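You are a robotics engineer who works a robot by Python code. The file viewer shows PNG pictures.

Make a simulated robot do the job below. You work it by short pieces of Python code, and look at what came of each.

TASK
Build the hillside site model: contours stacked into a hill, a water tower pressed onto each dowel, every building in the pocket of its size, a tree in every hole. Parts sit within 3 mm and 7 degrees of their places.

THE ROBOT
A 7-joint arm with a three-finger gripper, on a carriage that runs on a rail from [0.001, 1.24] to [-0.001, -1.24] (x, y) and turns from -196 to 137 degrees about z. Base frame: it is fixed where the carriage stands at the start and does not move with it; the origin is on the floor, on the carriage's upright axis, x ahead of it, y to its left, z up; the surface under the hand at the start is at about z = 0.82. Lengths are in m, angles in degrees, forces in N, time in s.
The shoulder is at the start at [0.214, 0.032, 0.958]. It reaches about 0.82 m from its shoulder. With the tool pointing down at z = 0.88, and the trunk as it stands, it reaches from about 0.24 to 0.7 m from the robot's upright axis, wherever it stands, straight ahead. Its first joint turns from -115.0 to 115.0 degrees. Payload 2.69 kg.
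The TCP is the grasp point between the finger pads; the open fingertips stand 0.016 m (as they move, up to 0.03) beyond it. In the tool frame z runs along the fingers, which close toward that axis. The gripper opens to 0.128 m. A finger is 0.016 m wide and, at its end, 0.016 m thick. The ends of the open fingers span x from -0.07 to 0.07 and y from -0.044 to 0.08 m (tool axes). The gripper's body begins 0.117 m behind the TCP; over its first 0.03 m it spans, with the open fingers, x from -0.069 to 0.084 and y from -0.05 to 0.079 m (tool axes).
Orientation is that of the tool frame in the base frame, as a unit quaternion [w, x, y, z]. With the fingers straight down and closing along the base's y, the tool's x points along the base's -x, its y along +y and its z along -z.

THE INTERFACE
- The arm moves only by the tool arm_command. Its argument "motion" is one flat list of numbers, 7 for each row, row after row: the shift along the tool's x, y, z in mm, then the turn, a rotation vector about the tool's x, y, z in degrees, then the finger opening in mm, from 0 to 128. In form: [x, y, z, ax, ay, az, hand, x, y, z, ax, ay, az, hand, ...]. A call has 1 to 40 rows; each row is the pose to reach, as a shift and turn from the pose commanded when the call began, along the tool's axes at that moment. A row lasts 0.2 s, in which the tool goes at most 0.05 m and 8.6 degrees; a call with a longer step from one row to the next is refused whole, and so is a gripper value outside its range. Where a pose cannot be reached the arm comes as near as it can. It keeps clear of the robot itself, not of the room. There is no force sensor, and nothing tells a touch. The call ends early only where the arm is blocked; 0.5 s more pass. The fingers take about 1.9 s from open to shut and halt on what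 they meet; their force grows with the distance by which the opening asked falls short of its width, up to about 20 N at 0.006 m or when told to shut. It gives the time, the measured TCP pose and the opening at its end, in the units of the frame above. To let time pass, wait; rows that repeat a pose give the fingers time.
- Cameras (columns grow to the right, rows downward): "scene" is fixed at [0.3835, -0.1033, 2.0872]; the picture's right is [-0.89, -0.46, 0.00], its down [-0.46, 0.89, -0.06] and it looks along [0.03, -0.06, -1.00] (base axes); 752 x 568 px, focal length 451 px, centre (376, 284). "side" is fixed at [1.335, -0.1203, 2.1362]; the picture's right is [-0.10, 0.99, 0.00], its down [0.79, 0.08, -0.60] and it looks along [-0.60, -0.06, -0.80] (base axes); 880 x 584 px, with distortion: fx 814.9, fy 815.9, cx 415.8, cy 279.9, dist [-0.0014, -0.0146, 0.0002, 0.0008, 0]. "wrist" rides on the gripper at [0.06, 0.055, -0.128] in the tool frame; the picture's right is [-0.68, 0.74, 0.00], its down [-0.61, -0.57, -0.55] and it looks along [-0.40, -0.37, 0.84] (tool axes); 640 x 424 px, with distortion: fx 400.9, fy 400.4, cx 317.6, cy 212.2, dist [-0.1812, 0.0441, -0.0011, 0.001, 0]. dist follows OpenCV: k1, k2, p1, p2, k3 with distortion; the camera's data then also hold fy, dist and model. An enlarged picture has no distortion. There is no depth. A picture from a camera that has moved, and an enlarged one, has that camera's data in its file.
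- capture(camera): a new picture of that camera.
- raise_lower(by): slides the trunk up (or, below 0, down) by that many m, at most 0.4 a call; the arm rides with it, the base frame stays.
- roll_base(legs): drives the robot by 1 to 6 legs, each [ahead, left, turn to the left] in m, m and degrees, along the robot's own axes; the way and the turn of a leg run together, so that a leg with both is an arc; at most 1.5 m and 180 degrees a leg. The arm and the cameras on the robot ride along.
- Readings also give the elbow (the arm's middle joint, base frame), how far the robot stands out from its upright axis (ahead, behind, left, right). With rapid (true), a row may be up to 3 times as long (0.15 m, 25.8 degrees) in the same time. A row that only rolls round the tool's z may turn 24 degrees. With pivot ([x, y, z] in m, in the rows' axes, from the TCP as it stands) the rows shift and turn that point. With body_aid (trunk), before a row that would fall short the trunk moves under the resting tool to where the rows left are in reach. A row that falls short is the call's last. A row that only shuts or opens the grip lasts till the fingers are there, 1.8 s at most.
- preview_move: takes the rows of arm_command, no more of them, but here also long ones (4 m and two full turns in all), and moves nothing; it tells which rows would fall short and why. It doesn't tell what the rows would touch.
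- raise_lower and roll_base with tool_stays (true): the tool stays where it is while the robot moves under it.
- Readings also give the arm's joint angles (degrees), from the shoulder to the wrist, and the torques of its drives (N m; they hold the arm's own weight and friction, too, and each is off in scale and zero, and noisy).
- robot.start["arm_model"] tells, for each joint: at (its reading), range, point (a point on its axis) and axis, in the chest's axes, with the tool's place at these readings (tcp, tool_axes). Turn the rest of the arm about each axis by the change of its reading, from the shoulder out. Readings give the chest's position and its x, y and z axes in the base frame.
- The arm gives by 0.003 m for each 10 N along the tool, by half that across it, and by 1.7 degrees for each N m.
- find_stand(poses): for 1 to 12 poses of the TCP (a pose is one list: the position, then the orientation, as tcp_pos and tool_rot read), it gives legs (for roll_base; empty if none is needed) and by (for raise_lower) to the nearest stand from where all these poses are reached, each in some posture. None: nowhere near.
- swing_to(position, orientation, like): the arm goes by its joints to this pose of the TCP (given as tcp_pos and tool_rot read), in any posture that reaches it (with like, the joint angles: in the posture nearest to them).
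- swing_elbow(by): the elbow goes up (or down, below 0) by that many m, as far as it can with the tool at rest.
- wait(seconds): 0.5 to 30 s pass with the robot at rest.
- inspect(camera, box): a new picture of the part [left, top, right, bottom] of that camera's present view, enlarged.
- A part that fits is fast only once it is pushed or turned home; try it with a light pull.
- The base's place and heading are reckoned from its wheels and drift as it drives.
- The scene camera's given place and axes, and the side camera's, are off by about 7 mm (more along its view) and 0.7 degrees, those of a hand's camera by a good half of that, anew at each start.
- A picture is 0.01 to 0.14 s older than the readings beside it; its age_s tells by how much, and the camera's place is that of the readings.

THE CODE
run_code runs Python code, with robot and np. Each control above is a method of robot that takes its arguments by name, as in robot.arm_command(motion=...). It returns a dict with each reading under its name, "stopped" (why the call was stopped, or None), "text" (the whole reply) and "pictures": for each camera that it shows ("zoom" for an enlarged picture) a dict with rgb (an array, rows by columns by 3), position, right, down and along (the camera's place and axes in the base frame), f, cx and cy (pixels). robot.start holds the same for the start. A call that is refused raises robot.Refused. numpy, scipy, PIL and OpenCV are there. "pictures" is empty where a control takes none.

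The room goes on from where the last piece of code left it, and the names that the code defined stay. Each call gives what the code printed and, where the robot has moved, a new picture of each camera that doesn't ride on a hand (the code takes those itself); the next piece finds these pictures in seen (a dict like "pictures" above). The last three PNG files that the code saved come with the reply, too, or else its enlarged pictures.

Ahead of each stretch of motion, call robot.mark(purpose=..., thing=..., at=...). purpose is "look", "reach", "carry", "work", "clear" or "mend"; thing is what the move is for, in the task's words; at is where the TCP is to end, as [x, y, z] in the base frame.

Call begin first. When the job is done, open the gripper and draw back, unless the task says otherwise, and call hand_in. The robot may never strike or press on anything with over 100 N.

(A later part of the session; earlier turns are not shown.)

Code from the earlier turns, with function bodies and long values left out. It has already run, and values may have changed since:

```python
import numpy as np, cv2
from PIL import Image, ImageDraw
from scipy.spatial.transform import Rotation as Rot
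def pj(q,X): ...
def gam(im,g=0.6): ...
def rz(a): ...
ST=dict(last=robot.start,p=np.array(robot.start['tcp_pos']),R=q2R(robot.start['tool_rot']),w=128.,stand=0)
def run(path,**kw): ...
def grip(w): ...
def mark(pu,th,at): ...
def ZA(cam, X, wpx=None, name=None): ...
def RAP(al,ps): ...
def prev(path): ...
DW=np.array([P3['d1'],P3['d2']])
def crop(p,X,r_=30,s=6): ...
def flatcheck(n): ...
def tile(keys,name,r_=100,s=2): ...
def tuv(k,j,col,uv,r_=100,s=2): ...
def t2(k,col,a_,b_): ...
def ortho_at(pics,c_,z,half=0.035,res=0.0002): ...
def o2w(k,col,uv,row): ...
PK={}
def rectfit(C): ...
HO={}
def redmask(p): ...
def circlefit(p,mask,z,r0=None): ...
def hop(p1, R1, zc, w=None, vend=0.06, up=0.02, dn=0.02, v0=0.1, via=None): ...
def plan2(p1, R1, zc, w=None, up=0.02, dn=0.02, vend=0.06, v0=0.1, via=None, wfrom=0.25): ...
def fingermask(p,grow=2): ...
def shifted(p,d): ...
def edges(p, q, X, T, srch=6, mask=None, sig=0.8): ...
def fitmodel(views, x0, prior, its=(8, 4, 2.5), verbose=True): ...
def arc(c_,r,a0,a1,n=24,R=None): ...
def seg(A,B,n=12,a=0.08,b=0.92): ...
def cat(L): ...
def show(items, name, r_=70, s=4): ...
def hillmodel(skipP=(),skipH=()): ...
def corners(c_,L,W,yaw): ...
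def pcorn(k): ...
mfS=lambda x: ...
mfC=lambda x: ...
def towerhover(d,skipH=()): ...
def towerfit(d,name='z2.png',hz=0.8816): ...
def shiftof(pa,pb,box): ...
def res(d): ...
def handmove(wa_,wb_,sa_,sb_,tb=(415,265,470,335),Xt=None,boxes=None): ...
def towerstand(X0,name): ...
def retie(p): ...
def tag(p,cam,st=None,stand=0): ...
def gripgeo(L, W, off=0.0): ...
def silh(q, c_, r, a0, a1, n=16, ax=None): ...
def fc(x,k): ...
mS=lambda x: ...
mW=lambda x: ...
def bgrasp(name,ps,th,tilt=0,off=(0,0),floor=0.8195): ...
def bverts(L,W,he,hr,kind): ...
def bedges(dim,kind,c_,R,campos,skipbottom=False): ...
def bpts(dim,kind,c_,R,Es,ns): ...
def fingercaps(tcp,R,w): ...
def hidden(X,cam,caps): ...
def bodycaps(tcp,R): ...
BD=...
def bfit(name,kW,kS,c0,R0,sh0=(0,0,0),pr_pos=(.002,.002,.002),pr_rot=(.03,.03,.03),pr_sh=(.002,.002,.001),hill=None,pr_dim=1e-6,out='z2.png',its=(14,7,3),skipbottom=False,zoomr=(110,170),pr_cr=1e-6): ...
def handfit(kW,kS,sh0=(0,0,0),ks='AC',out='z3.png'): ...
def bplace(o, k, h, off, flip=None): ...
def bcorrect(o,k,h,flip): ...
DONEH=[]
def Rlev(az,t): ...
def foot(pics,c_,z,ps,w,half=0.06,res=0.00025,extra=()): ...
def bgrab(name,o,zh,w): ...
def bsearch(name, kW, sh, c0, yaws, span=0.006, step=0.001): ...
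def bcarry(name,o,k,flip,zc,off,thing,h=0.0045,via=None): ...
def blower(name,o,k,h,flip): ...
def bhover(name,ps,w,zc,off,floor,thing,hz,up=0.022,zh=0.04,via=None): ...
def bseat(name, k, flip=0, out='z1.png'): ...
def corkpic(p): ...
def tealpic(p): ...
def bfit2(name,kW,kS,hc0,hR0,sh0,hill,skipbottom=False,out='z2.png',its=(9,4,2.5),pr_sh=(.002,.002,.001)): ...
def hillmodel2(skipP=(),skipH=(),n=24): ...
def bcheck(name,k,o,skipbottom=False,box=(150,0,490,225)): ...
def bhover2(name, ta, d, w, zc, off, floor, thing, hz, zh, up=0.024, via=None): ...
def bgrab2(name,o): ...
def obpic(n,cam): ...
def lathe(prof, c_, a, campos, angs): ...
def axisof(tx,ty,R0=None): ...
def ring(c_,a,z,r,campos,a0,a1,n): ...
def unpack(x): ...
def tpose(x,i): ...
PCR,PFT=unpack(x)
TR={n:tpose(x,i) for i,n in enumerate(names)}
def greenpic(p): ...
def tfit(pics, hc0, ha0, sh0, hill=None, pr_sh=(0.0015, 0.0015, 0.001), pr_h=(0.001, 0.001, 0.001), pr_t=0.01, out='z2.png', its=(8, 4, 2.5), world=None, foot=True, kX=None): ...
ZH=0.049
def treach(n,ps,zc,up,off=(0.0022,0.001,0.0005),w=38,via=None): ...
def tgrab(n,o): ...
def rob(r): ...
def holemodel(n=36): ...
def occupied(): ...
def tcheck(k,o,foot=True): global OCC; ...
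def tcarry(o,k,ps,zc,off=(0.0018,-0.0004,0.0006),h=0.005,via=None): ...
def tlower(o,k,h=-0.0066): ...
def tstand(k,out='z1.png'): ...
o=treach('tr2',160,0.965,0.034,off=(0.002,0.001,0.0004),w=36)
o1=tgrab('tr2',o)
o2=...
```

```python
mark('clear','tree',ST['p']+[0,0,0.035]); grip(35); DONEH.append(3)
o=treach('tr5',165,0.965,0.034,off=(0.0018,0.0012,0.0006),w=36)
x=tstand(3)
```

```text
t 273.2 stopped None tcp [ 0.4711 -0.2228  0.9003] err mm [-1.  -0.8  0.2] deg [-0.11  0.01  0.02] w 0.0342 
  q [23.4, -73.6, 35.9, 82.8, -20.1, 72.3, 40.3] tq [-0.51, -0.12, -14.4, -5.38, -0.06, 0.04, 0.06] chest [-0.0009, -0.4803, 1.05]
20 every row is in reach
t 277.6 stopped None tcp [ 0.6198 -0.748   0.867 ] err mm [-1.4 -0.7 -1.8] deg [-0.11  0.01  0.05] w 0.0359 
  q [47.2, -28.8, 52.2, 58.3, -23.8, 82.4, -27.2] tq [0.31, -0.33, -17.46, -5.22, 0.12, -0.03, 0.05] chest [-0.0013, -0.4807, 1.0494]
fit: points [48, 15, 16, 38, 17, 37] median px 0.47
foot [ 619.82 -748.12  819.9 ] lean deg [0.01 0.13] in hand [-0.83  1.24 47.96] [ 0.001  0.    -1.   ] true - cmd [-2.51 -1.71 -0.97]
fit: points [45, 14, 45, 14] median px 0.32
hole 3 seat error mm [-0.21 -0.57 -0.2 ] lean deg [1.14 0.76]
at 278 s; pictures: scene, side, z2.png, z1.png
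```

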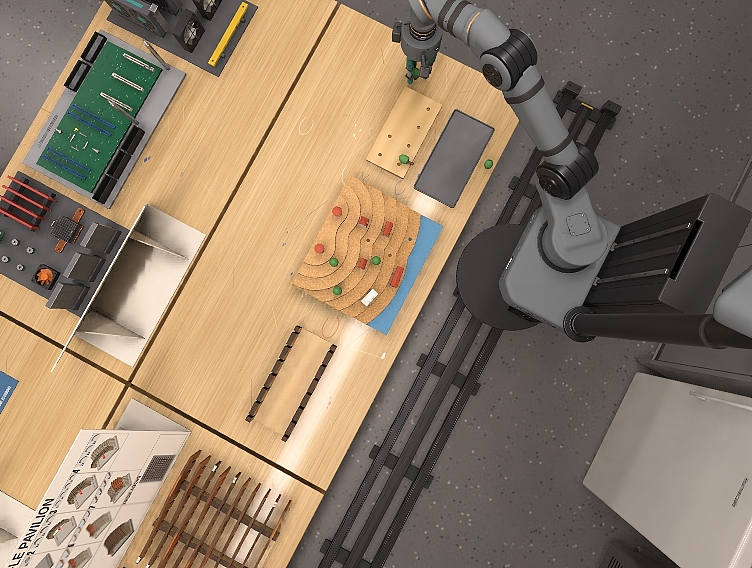

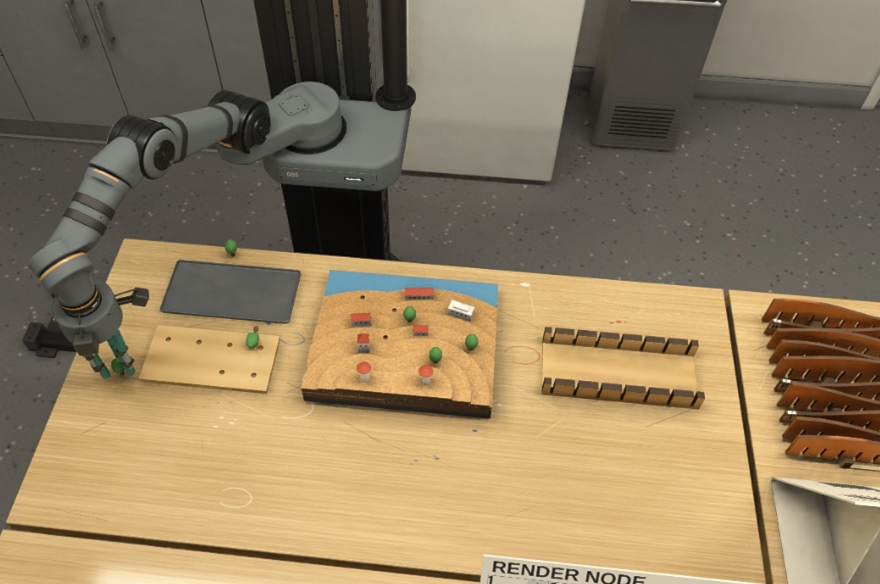

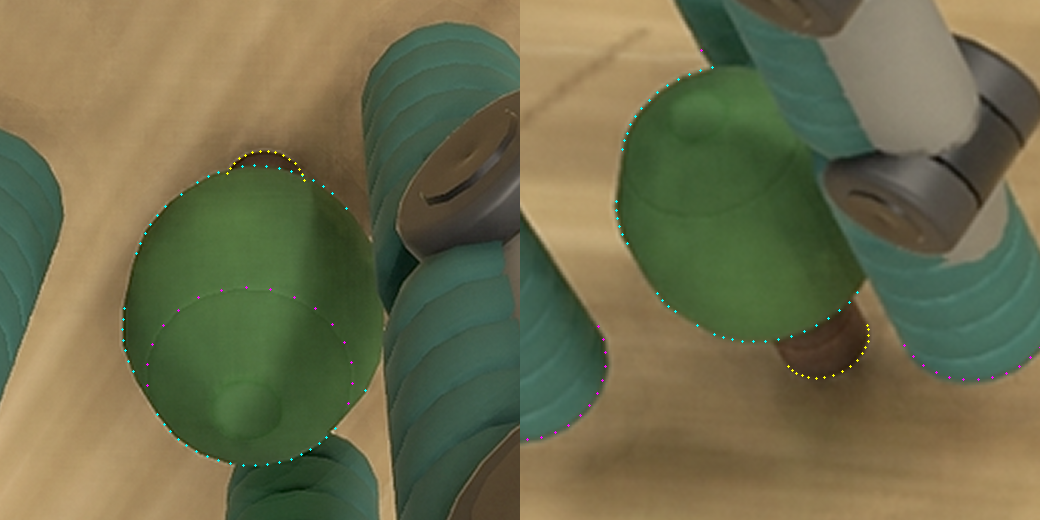

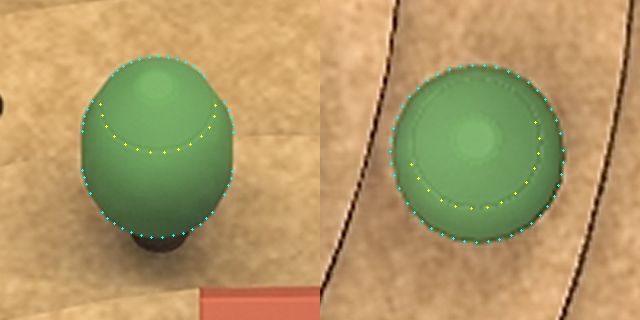

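```python
def obstacles(extra=()):
    P=[]
    for n,k in (('Blong',1),('Bwhite',2),('Bmed',3),('Bsmall',4),('Btall',5)):
        V=bverts(*BD[n][0],BD[n][1])[0]@rz(PK[k]['yaw']).T+PK[k]['c']-[0,0,0.0045]
        P+=[(n,np.vstack([np.linspace(V[i],V[j],12) for i in range(len(V)) for j in range(i)]))]
    lat=lambda c_,prof:np.vstack([arc(np.array(c_)+[0,0,z_],r_,0,345,24)[0] for z_,r_ in prof])
    for k in DONEH: P.append(('tree%d'%k,lat(HO[k]-[0,0,0.006],np.vstack([PCR,(PCR[1:]+PCR[:-1])/2]))))
    for d in (0,1): P.append(('tower%d'%d,lat([*DW[d][:2],0.8817],[(0.01,0.008),(0.025,0.012),(0.032,0.012),(0.039,0.012),(0.046,0.001)])))
    return P+list(extra)
def capdist(X,caps):
    best=1
    for A,B,r in caps:
        d=B-A; t=np.clip((X-A)@d/(d@d),0,1); best=min(best,(np.linalg.norm(X-A-t[:,None]*d,axis=1)-r).min())
    return best
def clearof(path,w,held=None,obs=None,sub=4):
    obs=obs or obstacles(); res={}; P=[(ST['p'],ST['R'],0)]+list(path)
    for (p0,R0,_),(p1,R1,_) in zip(P[:-1],P[1:]):
        for f in np.arange(1,sub+1)/sub:
            p=p0*(1-f)+p1*f-[0.002,0,0]; R=R0@Rot.from_rotvec(Rot.from_matrix(R0.T@R1).as_rotvec()*f).as_matrix(); caps=fingercaps(p,R,w)+[(p+R@[0,0,-0.16],p+R@[0,0,-0.22],0.052)]
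            if held is not None:
                c_=p+R@held[0]; a=R@held[1]; caps+=[(c_+a*0.003,c_+a*0.02,0.005),(c_+a*0.027,c_+a*0.034,0.013)]
            for n,X in obs:
                if np.linalg.norm(X[0]-p)<0.25: res[n]=min(res.get(n,1),capdist(X,caps))
    return {n:round(v*1000,1) for n,v in res.items() if v<0.03}
def tcarry(o,k,ps,zc,off=(0.0018,-0.0004,0.0006),h=0.005,dn=0.03,wopen=0.034):
    Rg=RAP(0,ps); hp=HO[k]+[0,0,h]-Rg@o['hc']+off; pth=plan2(hp,Rg,zc,up=0.02,dn=dn,vend=0.07); t_=prev(pth); cl=clearof(pth,0.024,(o['hc'],o['ha'])); print(len(pth),t_,cl)
    P_=ST['p'],ST['R']; ST['p'],ST['R']=hp-[0,0,0.011],Rg; c2=clearof([(hp+[0,0,0.03],Rg,0)],wopen,sub=10); ST['p'],ST['R']=P_; print('opened',c2)
    if 'every row is in reach' not in t_ or min([*cl.values(),*c2.values(),99])<4: return None
    mark('carry','tree',hp-[0,0,h+0.006]); r=run(pth); o=dict(o); o['off']=-np.array(off)
    return tcheck(k,o)
o1=tgrab('tr5',o)
if abs(ST['last']['gripper_width']-0.0236)<0.0008 and np.linalg.norm(o1['hc'][:2])<0.001:
    o2=tcarry(o1,4,188,0.995,off=(0.0025,-0.0003,0.0003),dn=0.04)
```

```text
t 278.5 stopped None tcp [ 0.62   -0.746   0.8679] err mm [-2.3  0.1 -0.9] deg [-0.13 -0.1   0.05] w 0.0232 
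  q [47.0, -28.8, 52.2, 58.2, -23.8, 82.5, -27.0] tq [-0.05, 0.04, -17.12, -5.31, 0.06, 0.04, 0.03] chest [-0.0014, -0.4806, 1.0494]
fit: points [30, 12, 9, 25, 11, 36] median px 0.42
foot [ 619.87 -748.3   819.3 ] lean deg [0.18 0.3 ] in hand [-0.26 -0.5  47.93] [-0.002  0.004 -1.   ] true - cmd [-2.58 -1.56 -1.62]
19 every row is in reach {'Btall': np.float64(9.6), 'Bmed': np.float64(20.2), 'tree3': np.float64(28.8), 'Bsmall': np.float64(24.9)}
opened {'Bmed': np.float64(12.4), 'Bsmall': np.float64(18.7), 'Btall': np.float64(7.1), 'tree3': np.float64(25.4)}
t 282.7 stopped None tcp [ 0.516  -0.2637  0.9165] err mm [-2.  -0.8 -0.3] deg [ 0.1   0.24 -0.2 ] w 0.0232 
  q [25.2, -67.2, 36.1, 78.0, -21.8, 78.0, 11.9] tq [-0.19, 0.42, -14.72, -5.71, 0.12, 0.1, -0.03] chest [-0.0014, -0.4806, 1.0491]
fit: points [29, 12, 9, 17, 18, 10, 35, 72] median px 0.25
foot [ 514.87 -263.81  868.5 ] lean deg [0.66 0.07] in hand [-0.18 -0.56 47.82] [-0.008  0.002 -1.   ] true - cmd [-3.14 -0.5  -0.46]
foot - hole [-0.91 -0.79  4.94]
at 283 s; pictures: scene, side, z2.png
```

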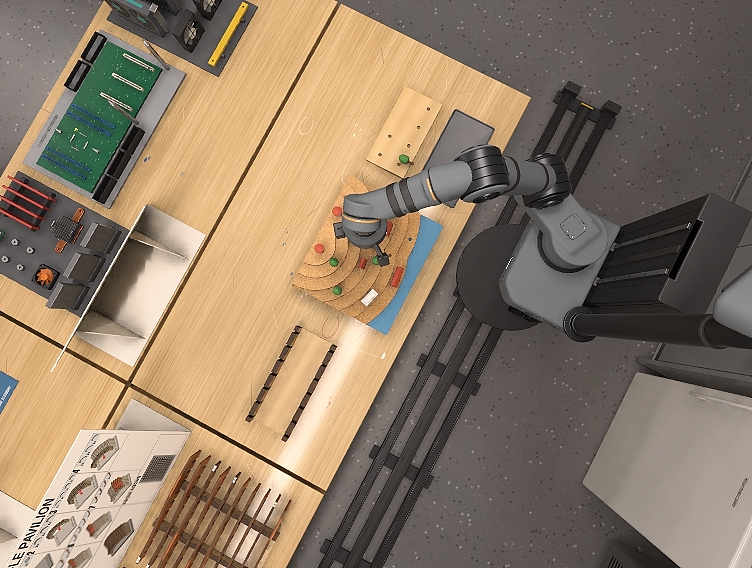

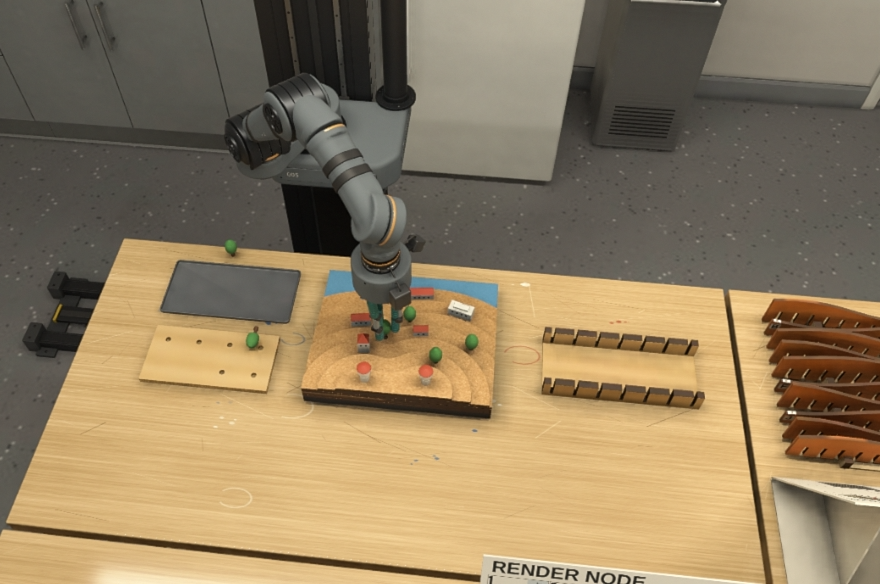

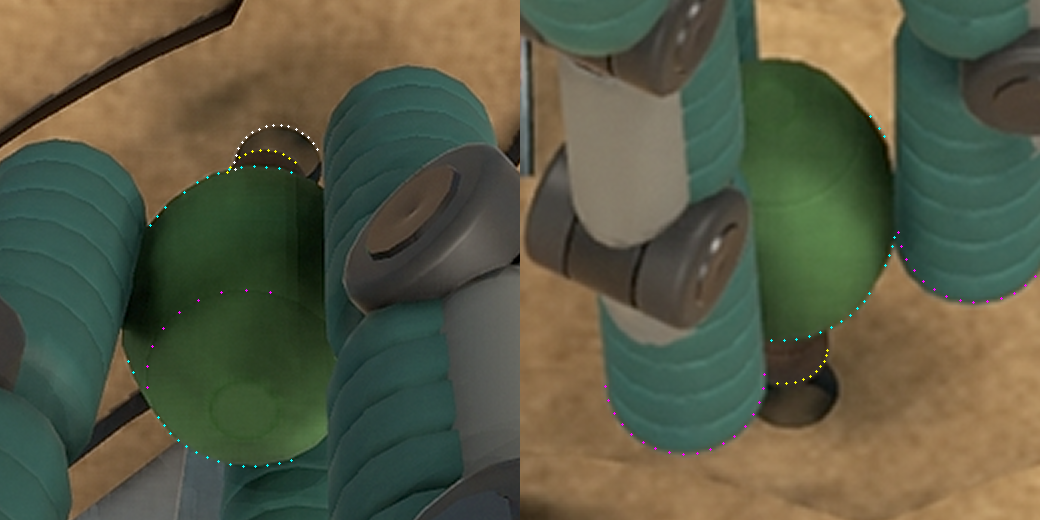

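```python
o2['c']=o2['c']-[0.0,0.0002,0]
o3=tlower(o2,4,-0.006)
```

```text
[  0.9133   0.9882 -10.9377]
t 283.8 stopped None tcp [ 0.5159 -0.2604  0.9122] err mm [-3.   1.5  6.3] deg [ 0.24 -0.1  -0.09] w 0.0232 
  q [25.4, -67.4, 36.8, 78.1, -21.3, 76.6, 12.5] tq [-0.24, -0.63, -8.82, -2.62, 0.29, -0.23, 0.07] chest [-0.0022, -0.4819, 1.0489]
fit: points [29, 9, 9, 19, 36, 72] median px 0.39
foot [ 515.79 -262.18  862.94] lean deg [ 0.53 -0.12] in hand [-0.08 -0.53 47.76] [-0.011  0.002 -1.   ] true - cmd [-3.28 -0.07  4.85]
foot - hole [ 0.    0.84 -0.63]
at 284 s; pictures: scene, side, z2.png
```

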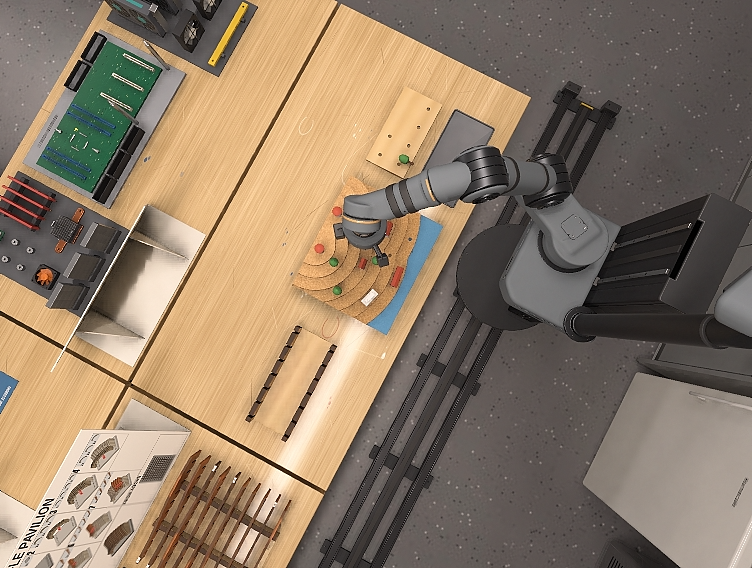

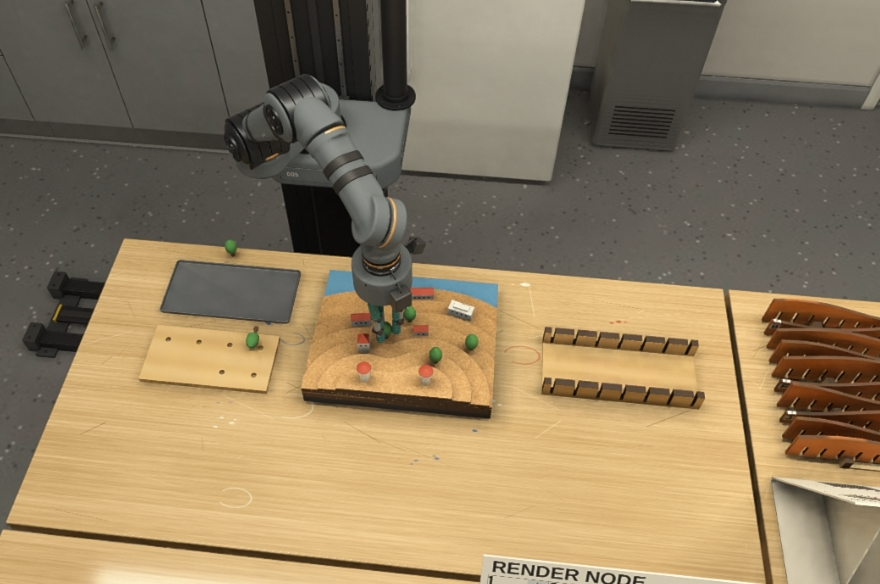

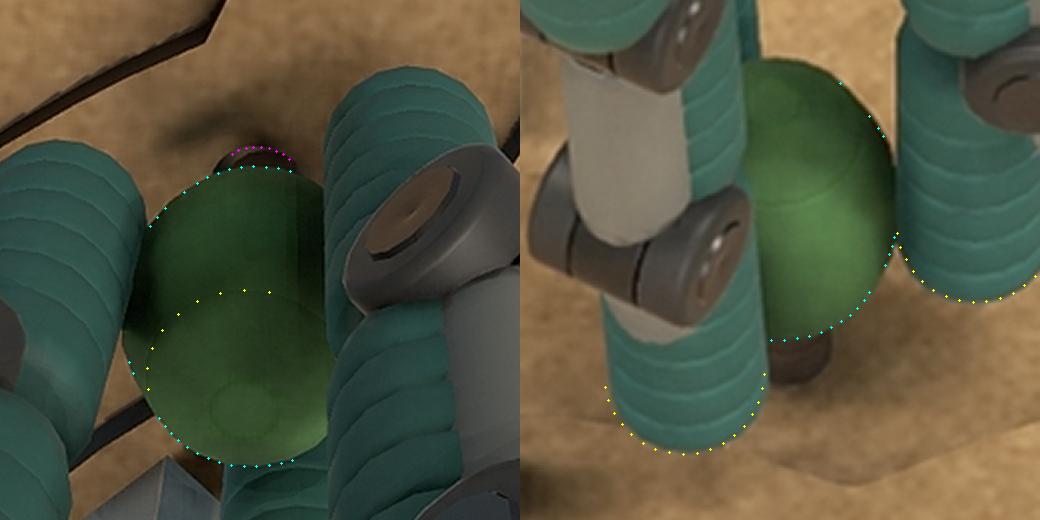

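```python
kz=ZA('wrist',HO[4]+[0.001,0.001,0],107); ks=ZA('side',HO[4])
im=gam(np.asarray(kz['rgb']).astype(np.uint8),0.5); q=shifted(kz,o3['tcp']-np.array(kz['tcp']))
I=Image.fromarray(im).resize((1280,844),Image.BICUBIC); d=ImageDraw.Draw(I)
for X,col in ((arc(HO[4],0.00475,0,350,36)[0],'cyan'),(arc(o3['c']+[0,0,0.0015],0.00437,0,350,36)[0],'yellow')):
    for u,v in (pj(q,X)+0.5)*2-0.5: d.ellipse([u-2,v-2,u+2,v+2],fill=col)
I.save('z1.png'); Image.fromarray(gam(crop(ks,HO[4],40,10),0.5)).save('z3.png')
print(pj(q,np.array([HO[4],HO[4]+[0.001,0,0],HO[4]+[0,0.001,0]]))*2)
```

```text
[[656.4269 451.7078]
 [671.2074 470.6494]
 [676.6871 438.5386]]
at 284 s; pictures: z1.png, z3.png
```

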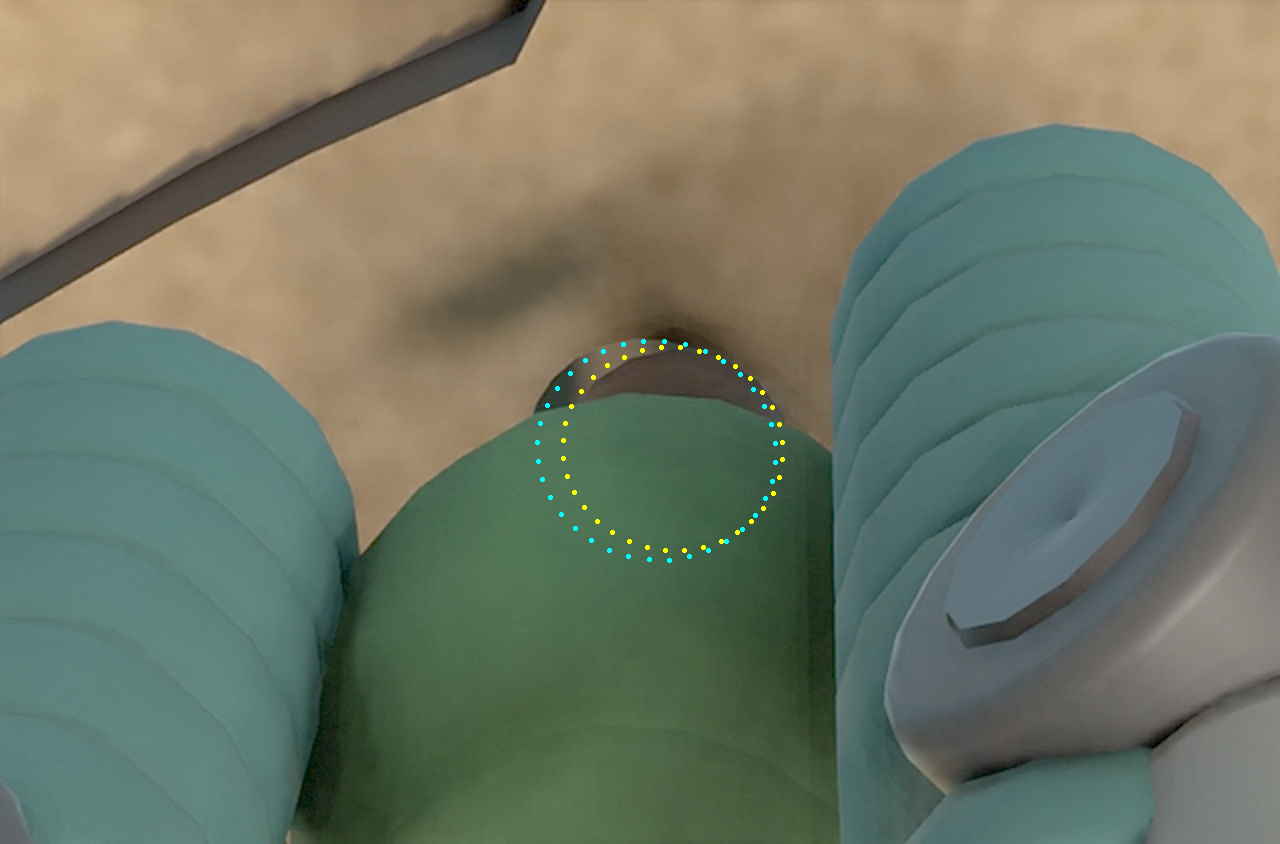

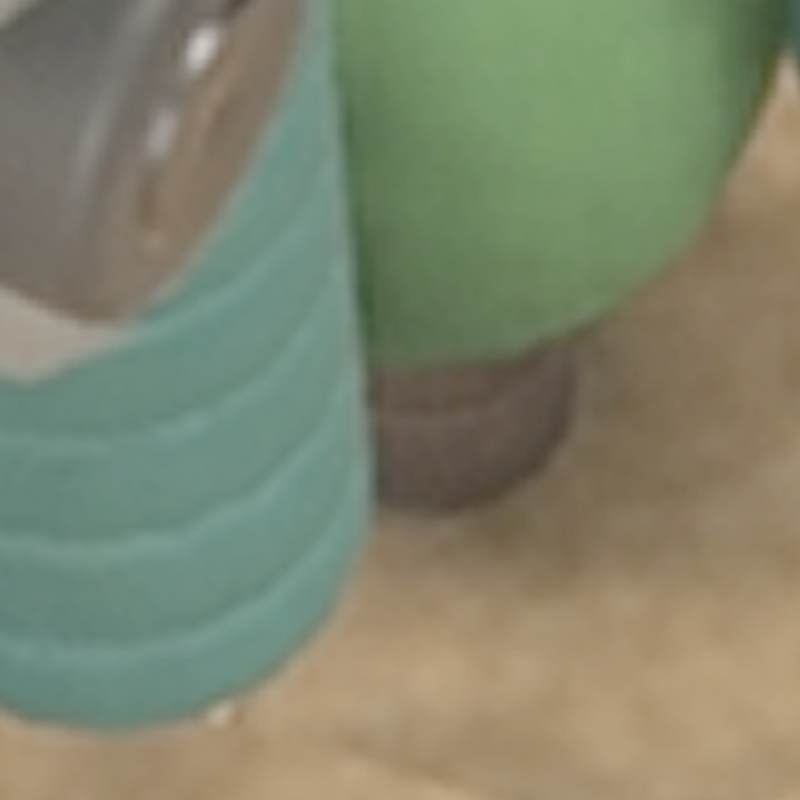

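```python
mark('mend','tree caught on the rim of its hole',ST['p']+[-0.0003,-0.0009,0])
p0=ST['p'].copy(); r=run([(p0+[0,0,0.004],ST['R'],0),(p0+[-0.0002,-0.0006,0.0066],ST['R'],0),(p0+[-0.0003,-0.0009,0.0066],ST['R'],0)])
o3['off']=np.array([-0.0032,-0.0003,0.0]); o4=tcheck(4,o3)
def tzoom(k,o,name='z1.png'):
    kz=ZA('wrist',HO[k]+[0.001,0.001,0],107); im=gam(np.asarray(kz['rgb']).astype(np.uint8),0.5); q=shifted(kz,o['tcp']-np.array(kz['tcp']))
    I=Image.fromarray(im).resize((1280,844),Image.BICUBIC); d=ImageDraw.Draw(I)
    for X,col in ((arc(HO[k],0.00475,0,350,36)[0],'cyan'),(arc(o['c']+[0,0,0.0015],0.00437,0,350,36)[0],'yellow')):
        for u,v in (pj(q,X)+0.5)*2-0.5: d.ellipse([u-1.5,v-1.5,u+1.5,v+1.5],fill=col)
    I.crop((440,250,880,600)).resize((1100,875),Image.BICUBIC).save(name)
tzoom(4,o4)
```

```text
t 284.5 stopped None tcp [ 0.5173 -0.2629  0.9119] err mm [-1.3 -0.1 -0.6] deg [ 0.22  0.13 -0.2 ] w 0.0232 
  q [25.4, -67.3, 36.5, 78.3, -21.4, 77.0, 12.3] tq [-0.01, -0.16, -14.78, -5.32, -0.03, 0.05, 0.04] chest [-0.001, -0.4808, 1.0481]
fit: points [31, 13, 9, 13, 17, 10, 36, 72] median px 0.27
foot [ 515.97 -262.81  863.11] lean deg [ 0.73 -0.28] in hand [-0.23 -0.36 47.96] [-0.009 -0.004 -1.   ] true - cmd [-2.71  0.17 -1.39]
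foot - hole [ 0.18  0.21 -0.46]
at 285 s; pictures: scene, side, z2.png, z1.png
```

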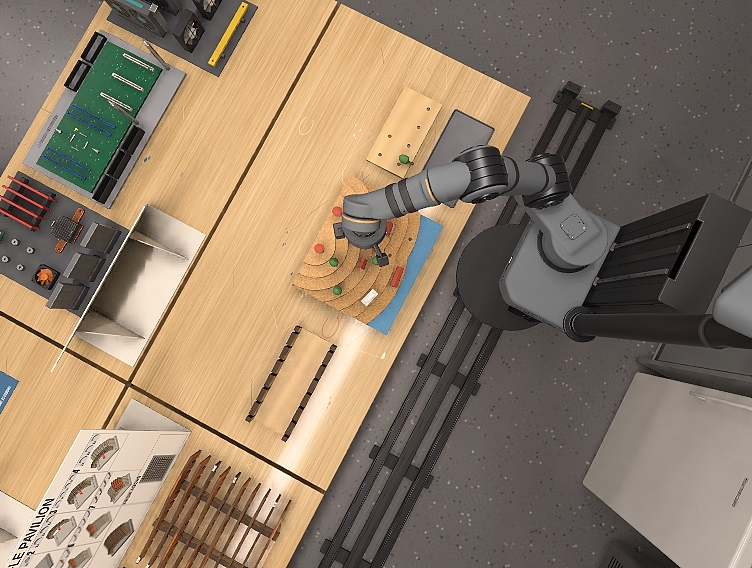

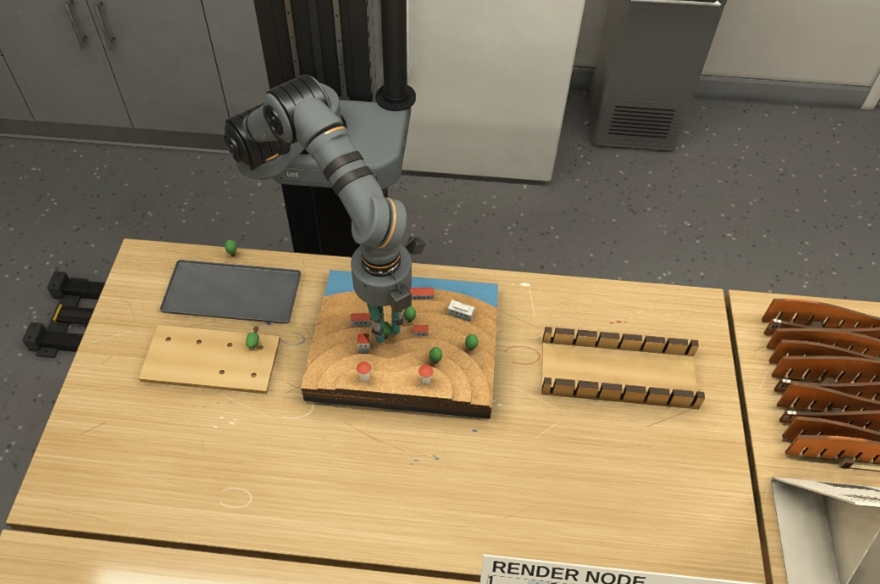

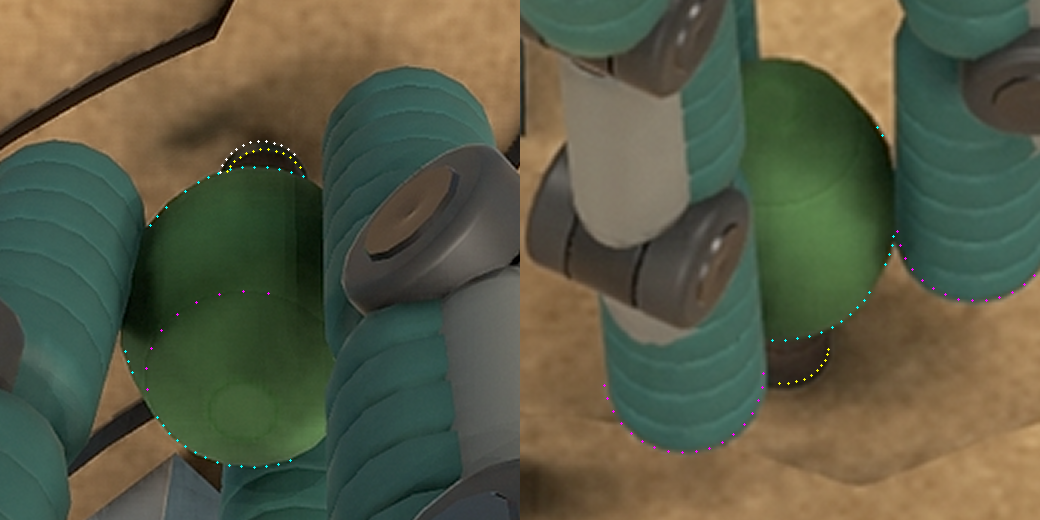

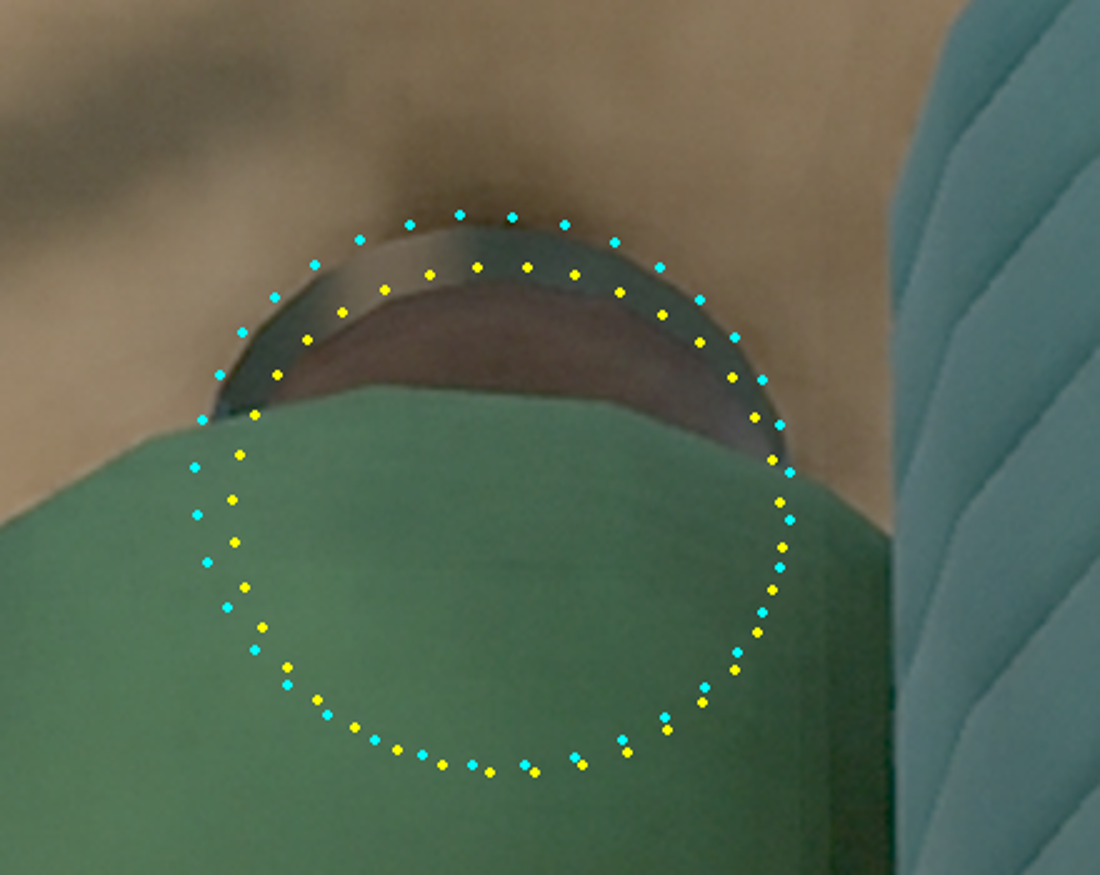

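```python
pn=ST['p']+[-0.0002,-0.00015,-0.006]
r=run([(pn+[0,0,h_],ST['R'],0) for h_ in (0.0048,0.003,0.0012,0)]); o3=tcheck(4,o4,False)
```

```text
t 285.8 stopped None tcp [ 0.5179 -0.2623  0.9066] err mm [-0.5  0.6  0.1] deg [ 0.1   0.24 -0.2 ] w 0.0232 
  q [25.5, -67.5, 37.2, 78.5, -21.1, 76.0, 12.6] tq [-0.43, 0.21, -14.86, -5.35, -0.04, -0.11, 0.03] chest [-0.0011, -0.4807, 1.0483]
fit: points [30, 9, 5, 18, 35, 72] median px 0.26
foot [ 515.83 -263.16  857.37] lean deg [ 0.92 -0.22] in hand [-0.09 -0.44 48.  ] [-0.011 -0.003 -1.   ] true - cmd [-2.47  0.09 -1.08]
foot - hole [ 0.04 -0.14 -6.19]
at 286 s; pictures: scene, side, z2.png
```

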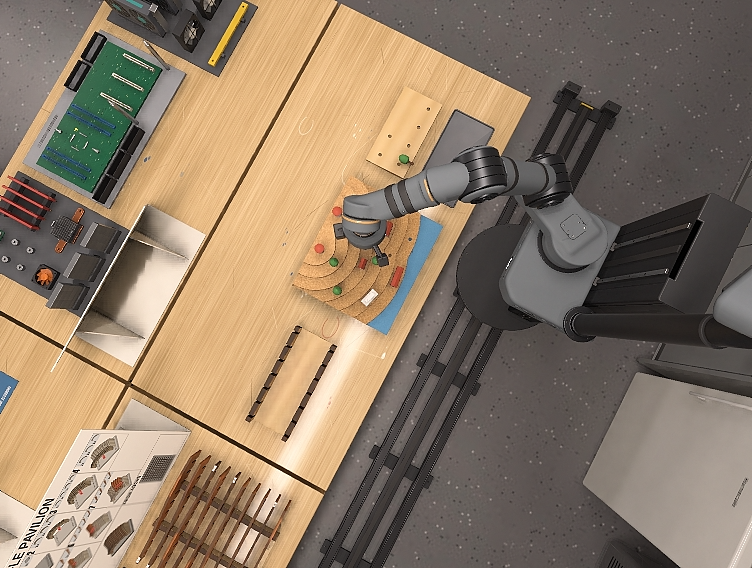

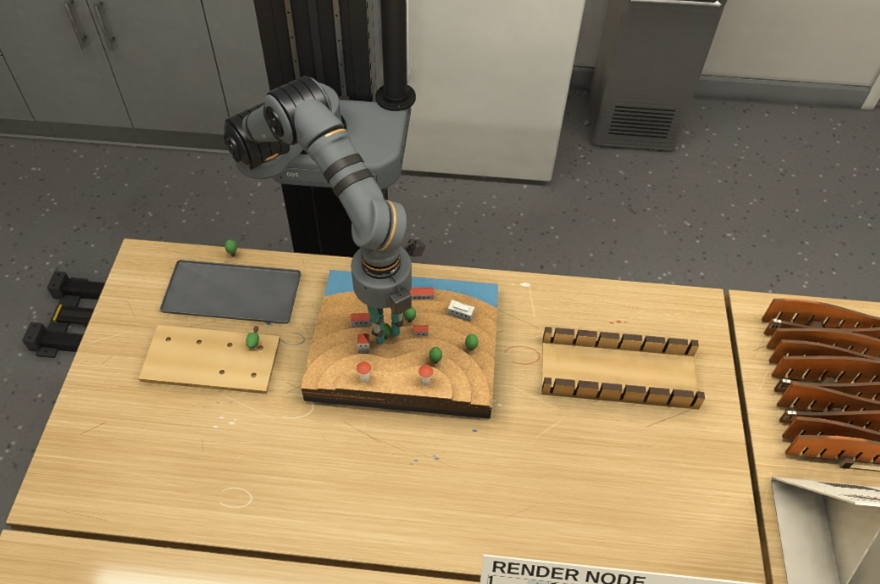

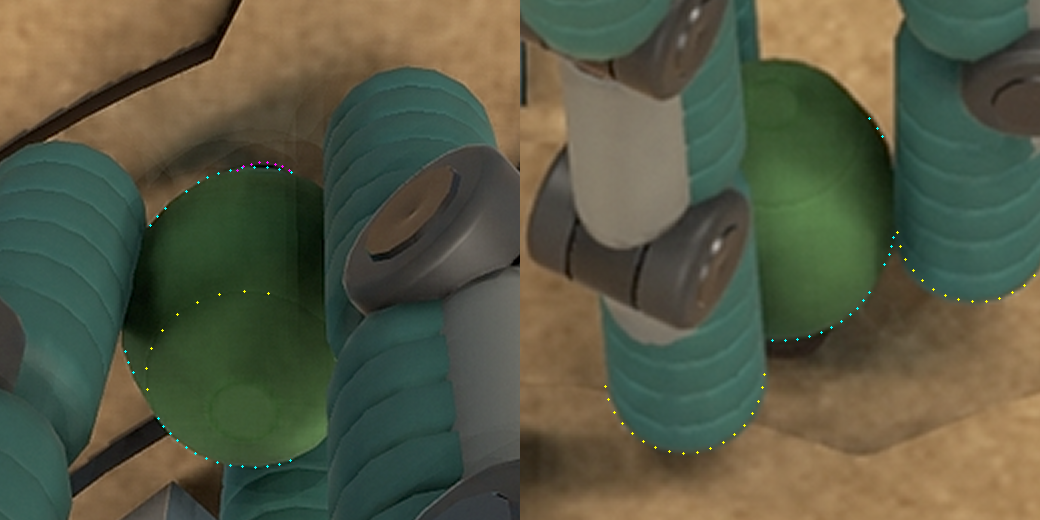

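```python
mark('clear','tree',ST['p']+[0,0,0.04]); grip(34); DONEH.append(4)
g=TR['tr1'][0]+[0.0026,0.001,ZH+0.0004]; pth=plan2(g,RAP(0,170),0.965,w=36,up=0.038,dn=0.034,vend=0.08); cl=clearof(pth,0.034); print(cl)
if min([v for n,v in cl.items() if n!='tree4']+[99])>4 and cl.get('tree4',9)>2.5:
    o=treach('tr1',170,0.965,0.038,off=(0.0026,0.001,0.0004),w=36)
    x=tstand(4)
```

```text
t 286.3 stopped None tcp [ 0.5178 -0.2622  0.9066] err mm [-0.6  0.7  0.1] deg [ 0.1   0.24 -0.2 ] w 0.0336 
  q [25.6, -67.5, 37.2, 78.6, -21.1, 75.9, 12.7] tq [-0.06, 0.09, -15.09, -5.27, 0.03, 0.03, 0.04] chest [-0.001, -0.4807, 1.0483]
{'Bmed': np.float64(11.9), 'Bsmall': np.float64(18.6), 'Btall': np.float64(6.4), 'tree3': np.float64(25.7), 'tree4': np.float64(3.5)}
16 every row is in reach
t 290.0 stopped None tcp [ 0.3208 -0.6076  0.8686] err mm [-2.   0.8 -0.2] deg [0.12 0.1  0.36] w 0.0363 
  q [77.4, -83.8, 8.3, 139.6, -9.5, 37.4, 6.4] tq [-0.23, -0.14, -7.7, -3.73, 0.04, 0.08, 0.01] chest [-0.001, -0.4807, 1.0486]
fit: points [48, 13, 16, 60, 17, 42] median px 0.38
foot [ 320.41 -609.23  819.85] lean deg [-0.   -0.06] in hand [-1.34  0.16 48.18] [ 0.003  0.    -1.   ] true - cmd [-3.59 -0.89 -0.75]
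fit: points [45, 13, 45, 14] median px 0.39
hole 4 seat error mm [-0.55 -0.27  0.14] lean deg [1.97 0.45]
at 290 s; pictures: scene, side, z2.png, z1.png
```

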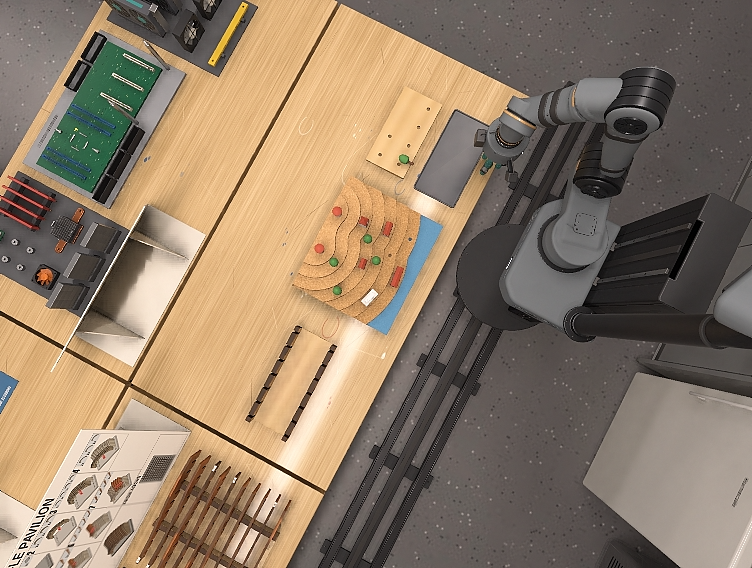

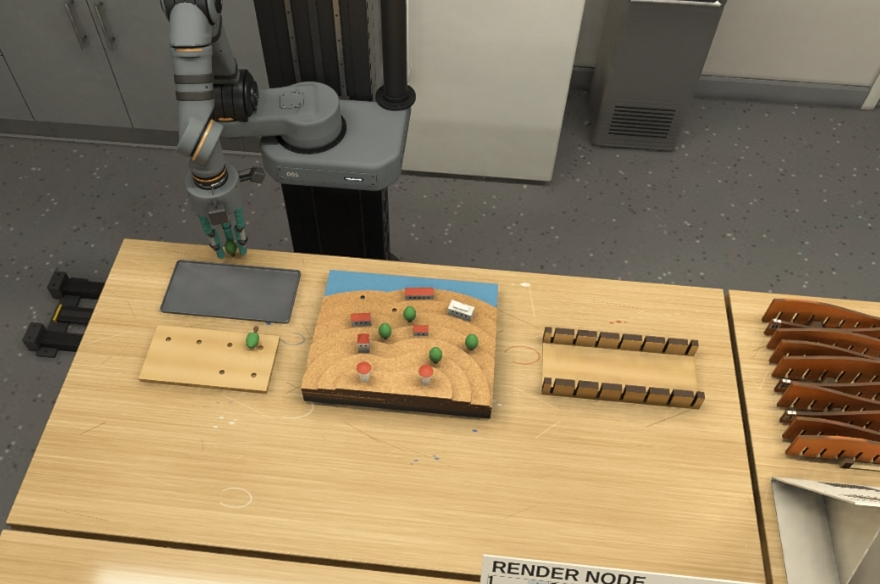

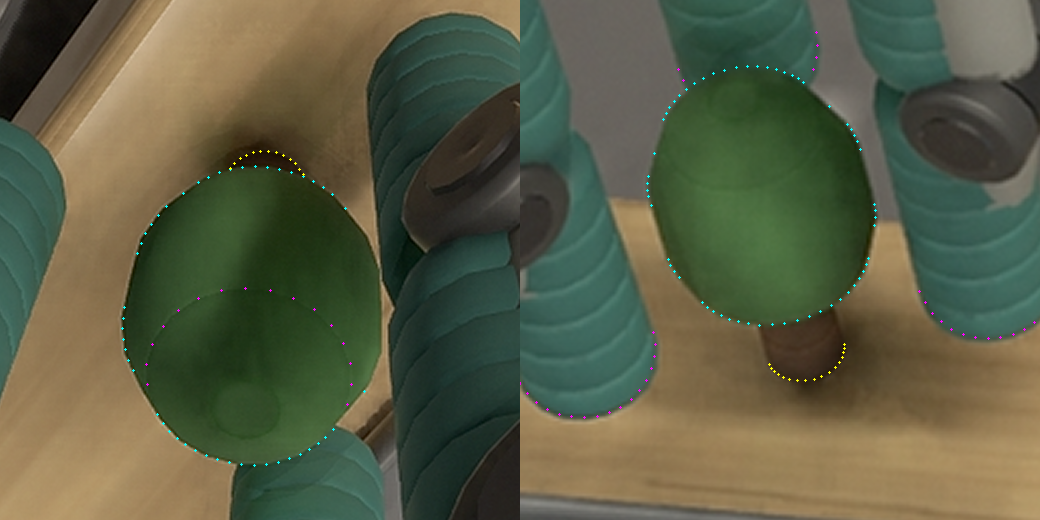

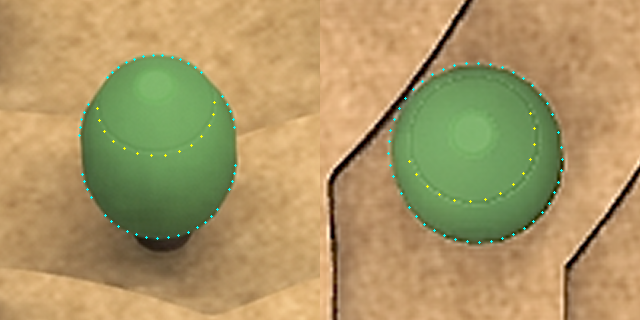

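```python
o1=tgrab('tr1',o)
if abs(ST['last']['gripper_width']-0.0236)<0.0008 and np.linalg.norm(o1['hc'][:2])<0.001:
    o2=tcarry(o1,2,186,0.96,off=(0.003,-0.0001,0.0003),h=0.003,dn=0.035)
    tzoom(2,o2)
```

```text
t 290.8 stopped None tcp [ 0.3227 -0.6082  0.8684] err mm [-1.3  0.  -0.4] deg [0.01 0.11 0.02] w 0.0237 
  q [77.3, -83.6, 8.4, 139.3, -9.5, 37.5, 6.5] tq [-0.16, 0.28, -7.26, -3.99, 0.02, 0.07, 0.0] chest [-0.0009, -0.4807, 1.0486]
fit: points [32, 13, 9, 31, 17, 36] median px 0.44
foot [ 320.1  -609.41  818.93] lean deg [0.41 0.11] in hand [-0.16 -0.29 48.9 ] [-0.005  0.003 -1.   ] true - cmd [-3.96 -0.88 -0.95]
16 every row is in reach {'Bmed': np.float64(25.8), 'tree4': np.float64(28.9), 'tree3': np.float64(7.6), 'Blong': np.float64(28.8)}
opened {'Blong': np.float64(25.3), 'Bmed': np.float64(22.7), 'tree3': np.float64(6.3), 'tree4': np.float64(22.1)}
t 294.6 stopped None tcp [ 0.4455 -0.2544  0.9036] err mm [-1.8  0.5 -0.3] deg [-0.11 -0.01 -0.27] w 0.0237 
  q [33.8, -84.5, 33.0, 87.3, -19.5, 70.3, 25.6] tq [-0.58, 0.57, -13.7, -5.62, -0.08, 0.13, 0.0] chest [-0.0008, -0.4795, 1.0488]
fit: points [32, 13, 9, 16, 22, 11, 35, 36] median px 0.37
foot [ 444.44 -255.77  853.95] lean deg [0.6  0.19] in hand [ 0.03 -0.43 48.87] [-0.011  0.    -1.   ] true - cmd [-2.94 -0.37 -1.1 ]
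foot - hole [-0.1  -0.71  2.23]
at 295 s; pictures: scene, side, z2.png, z1.png
```

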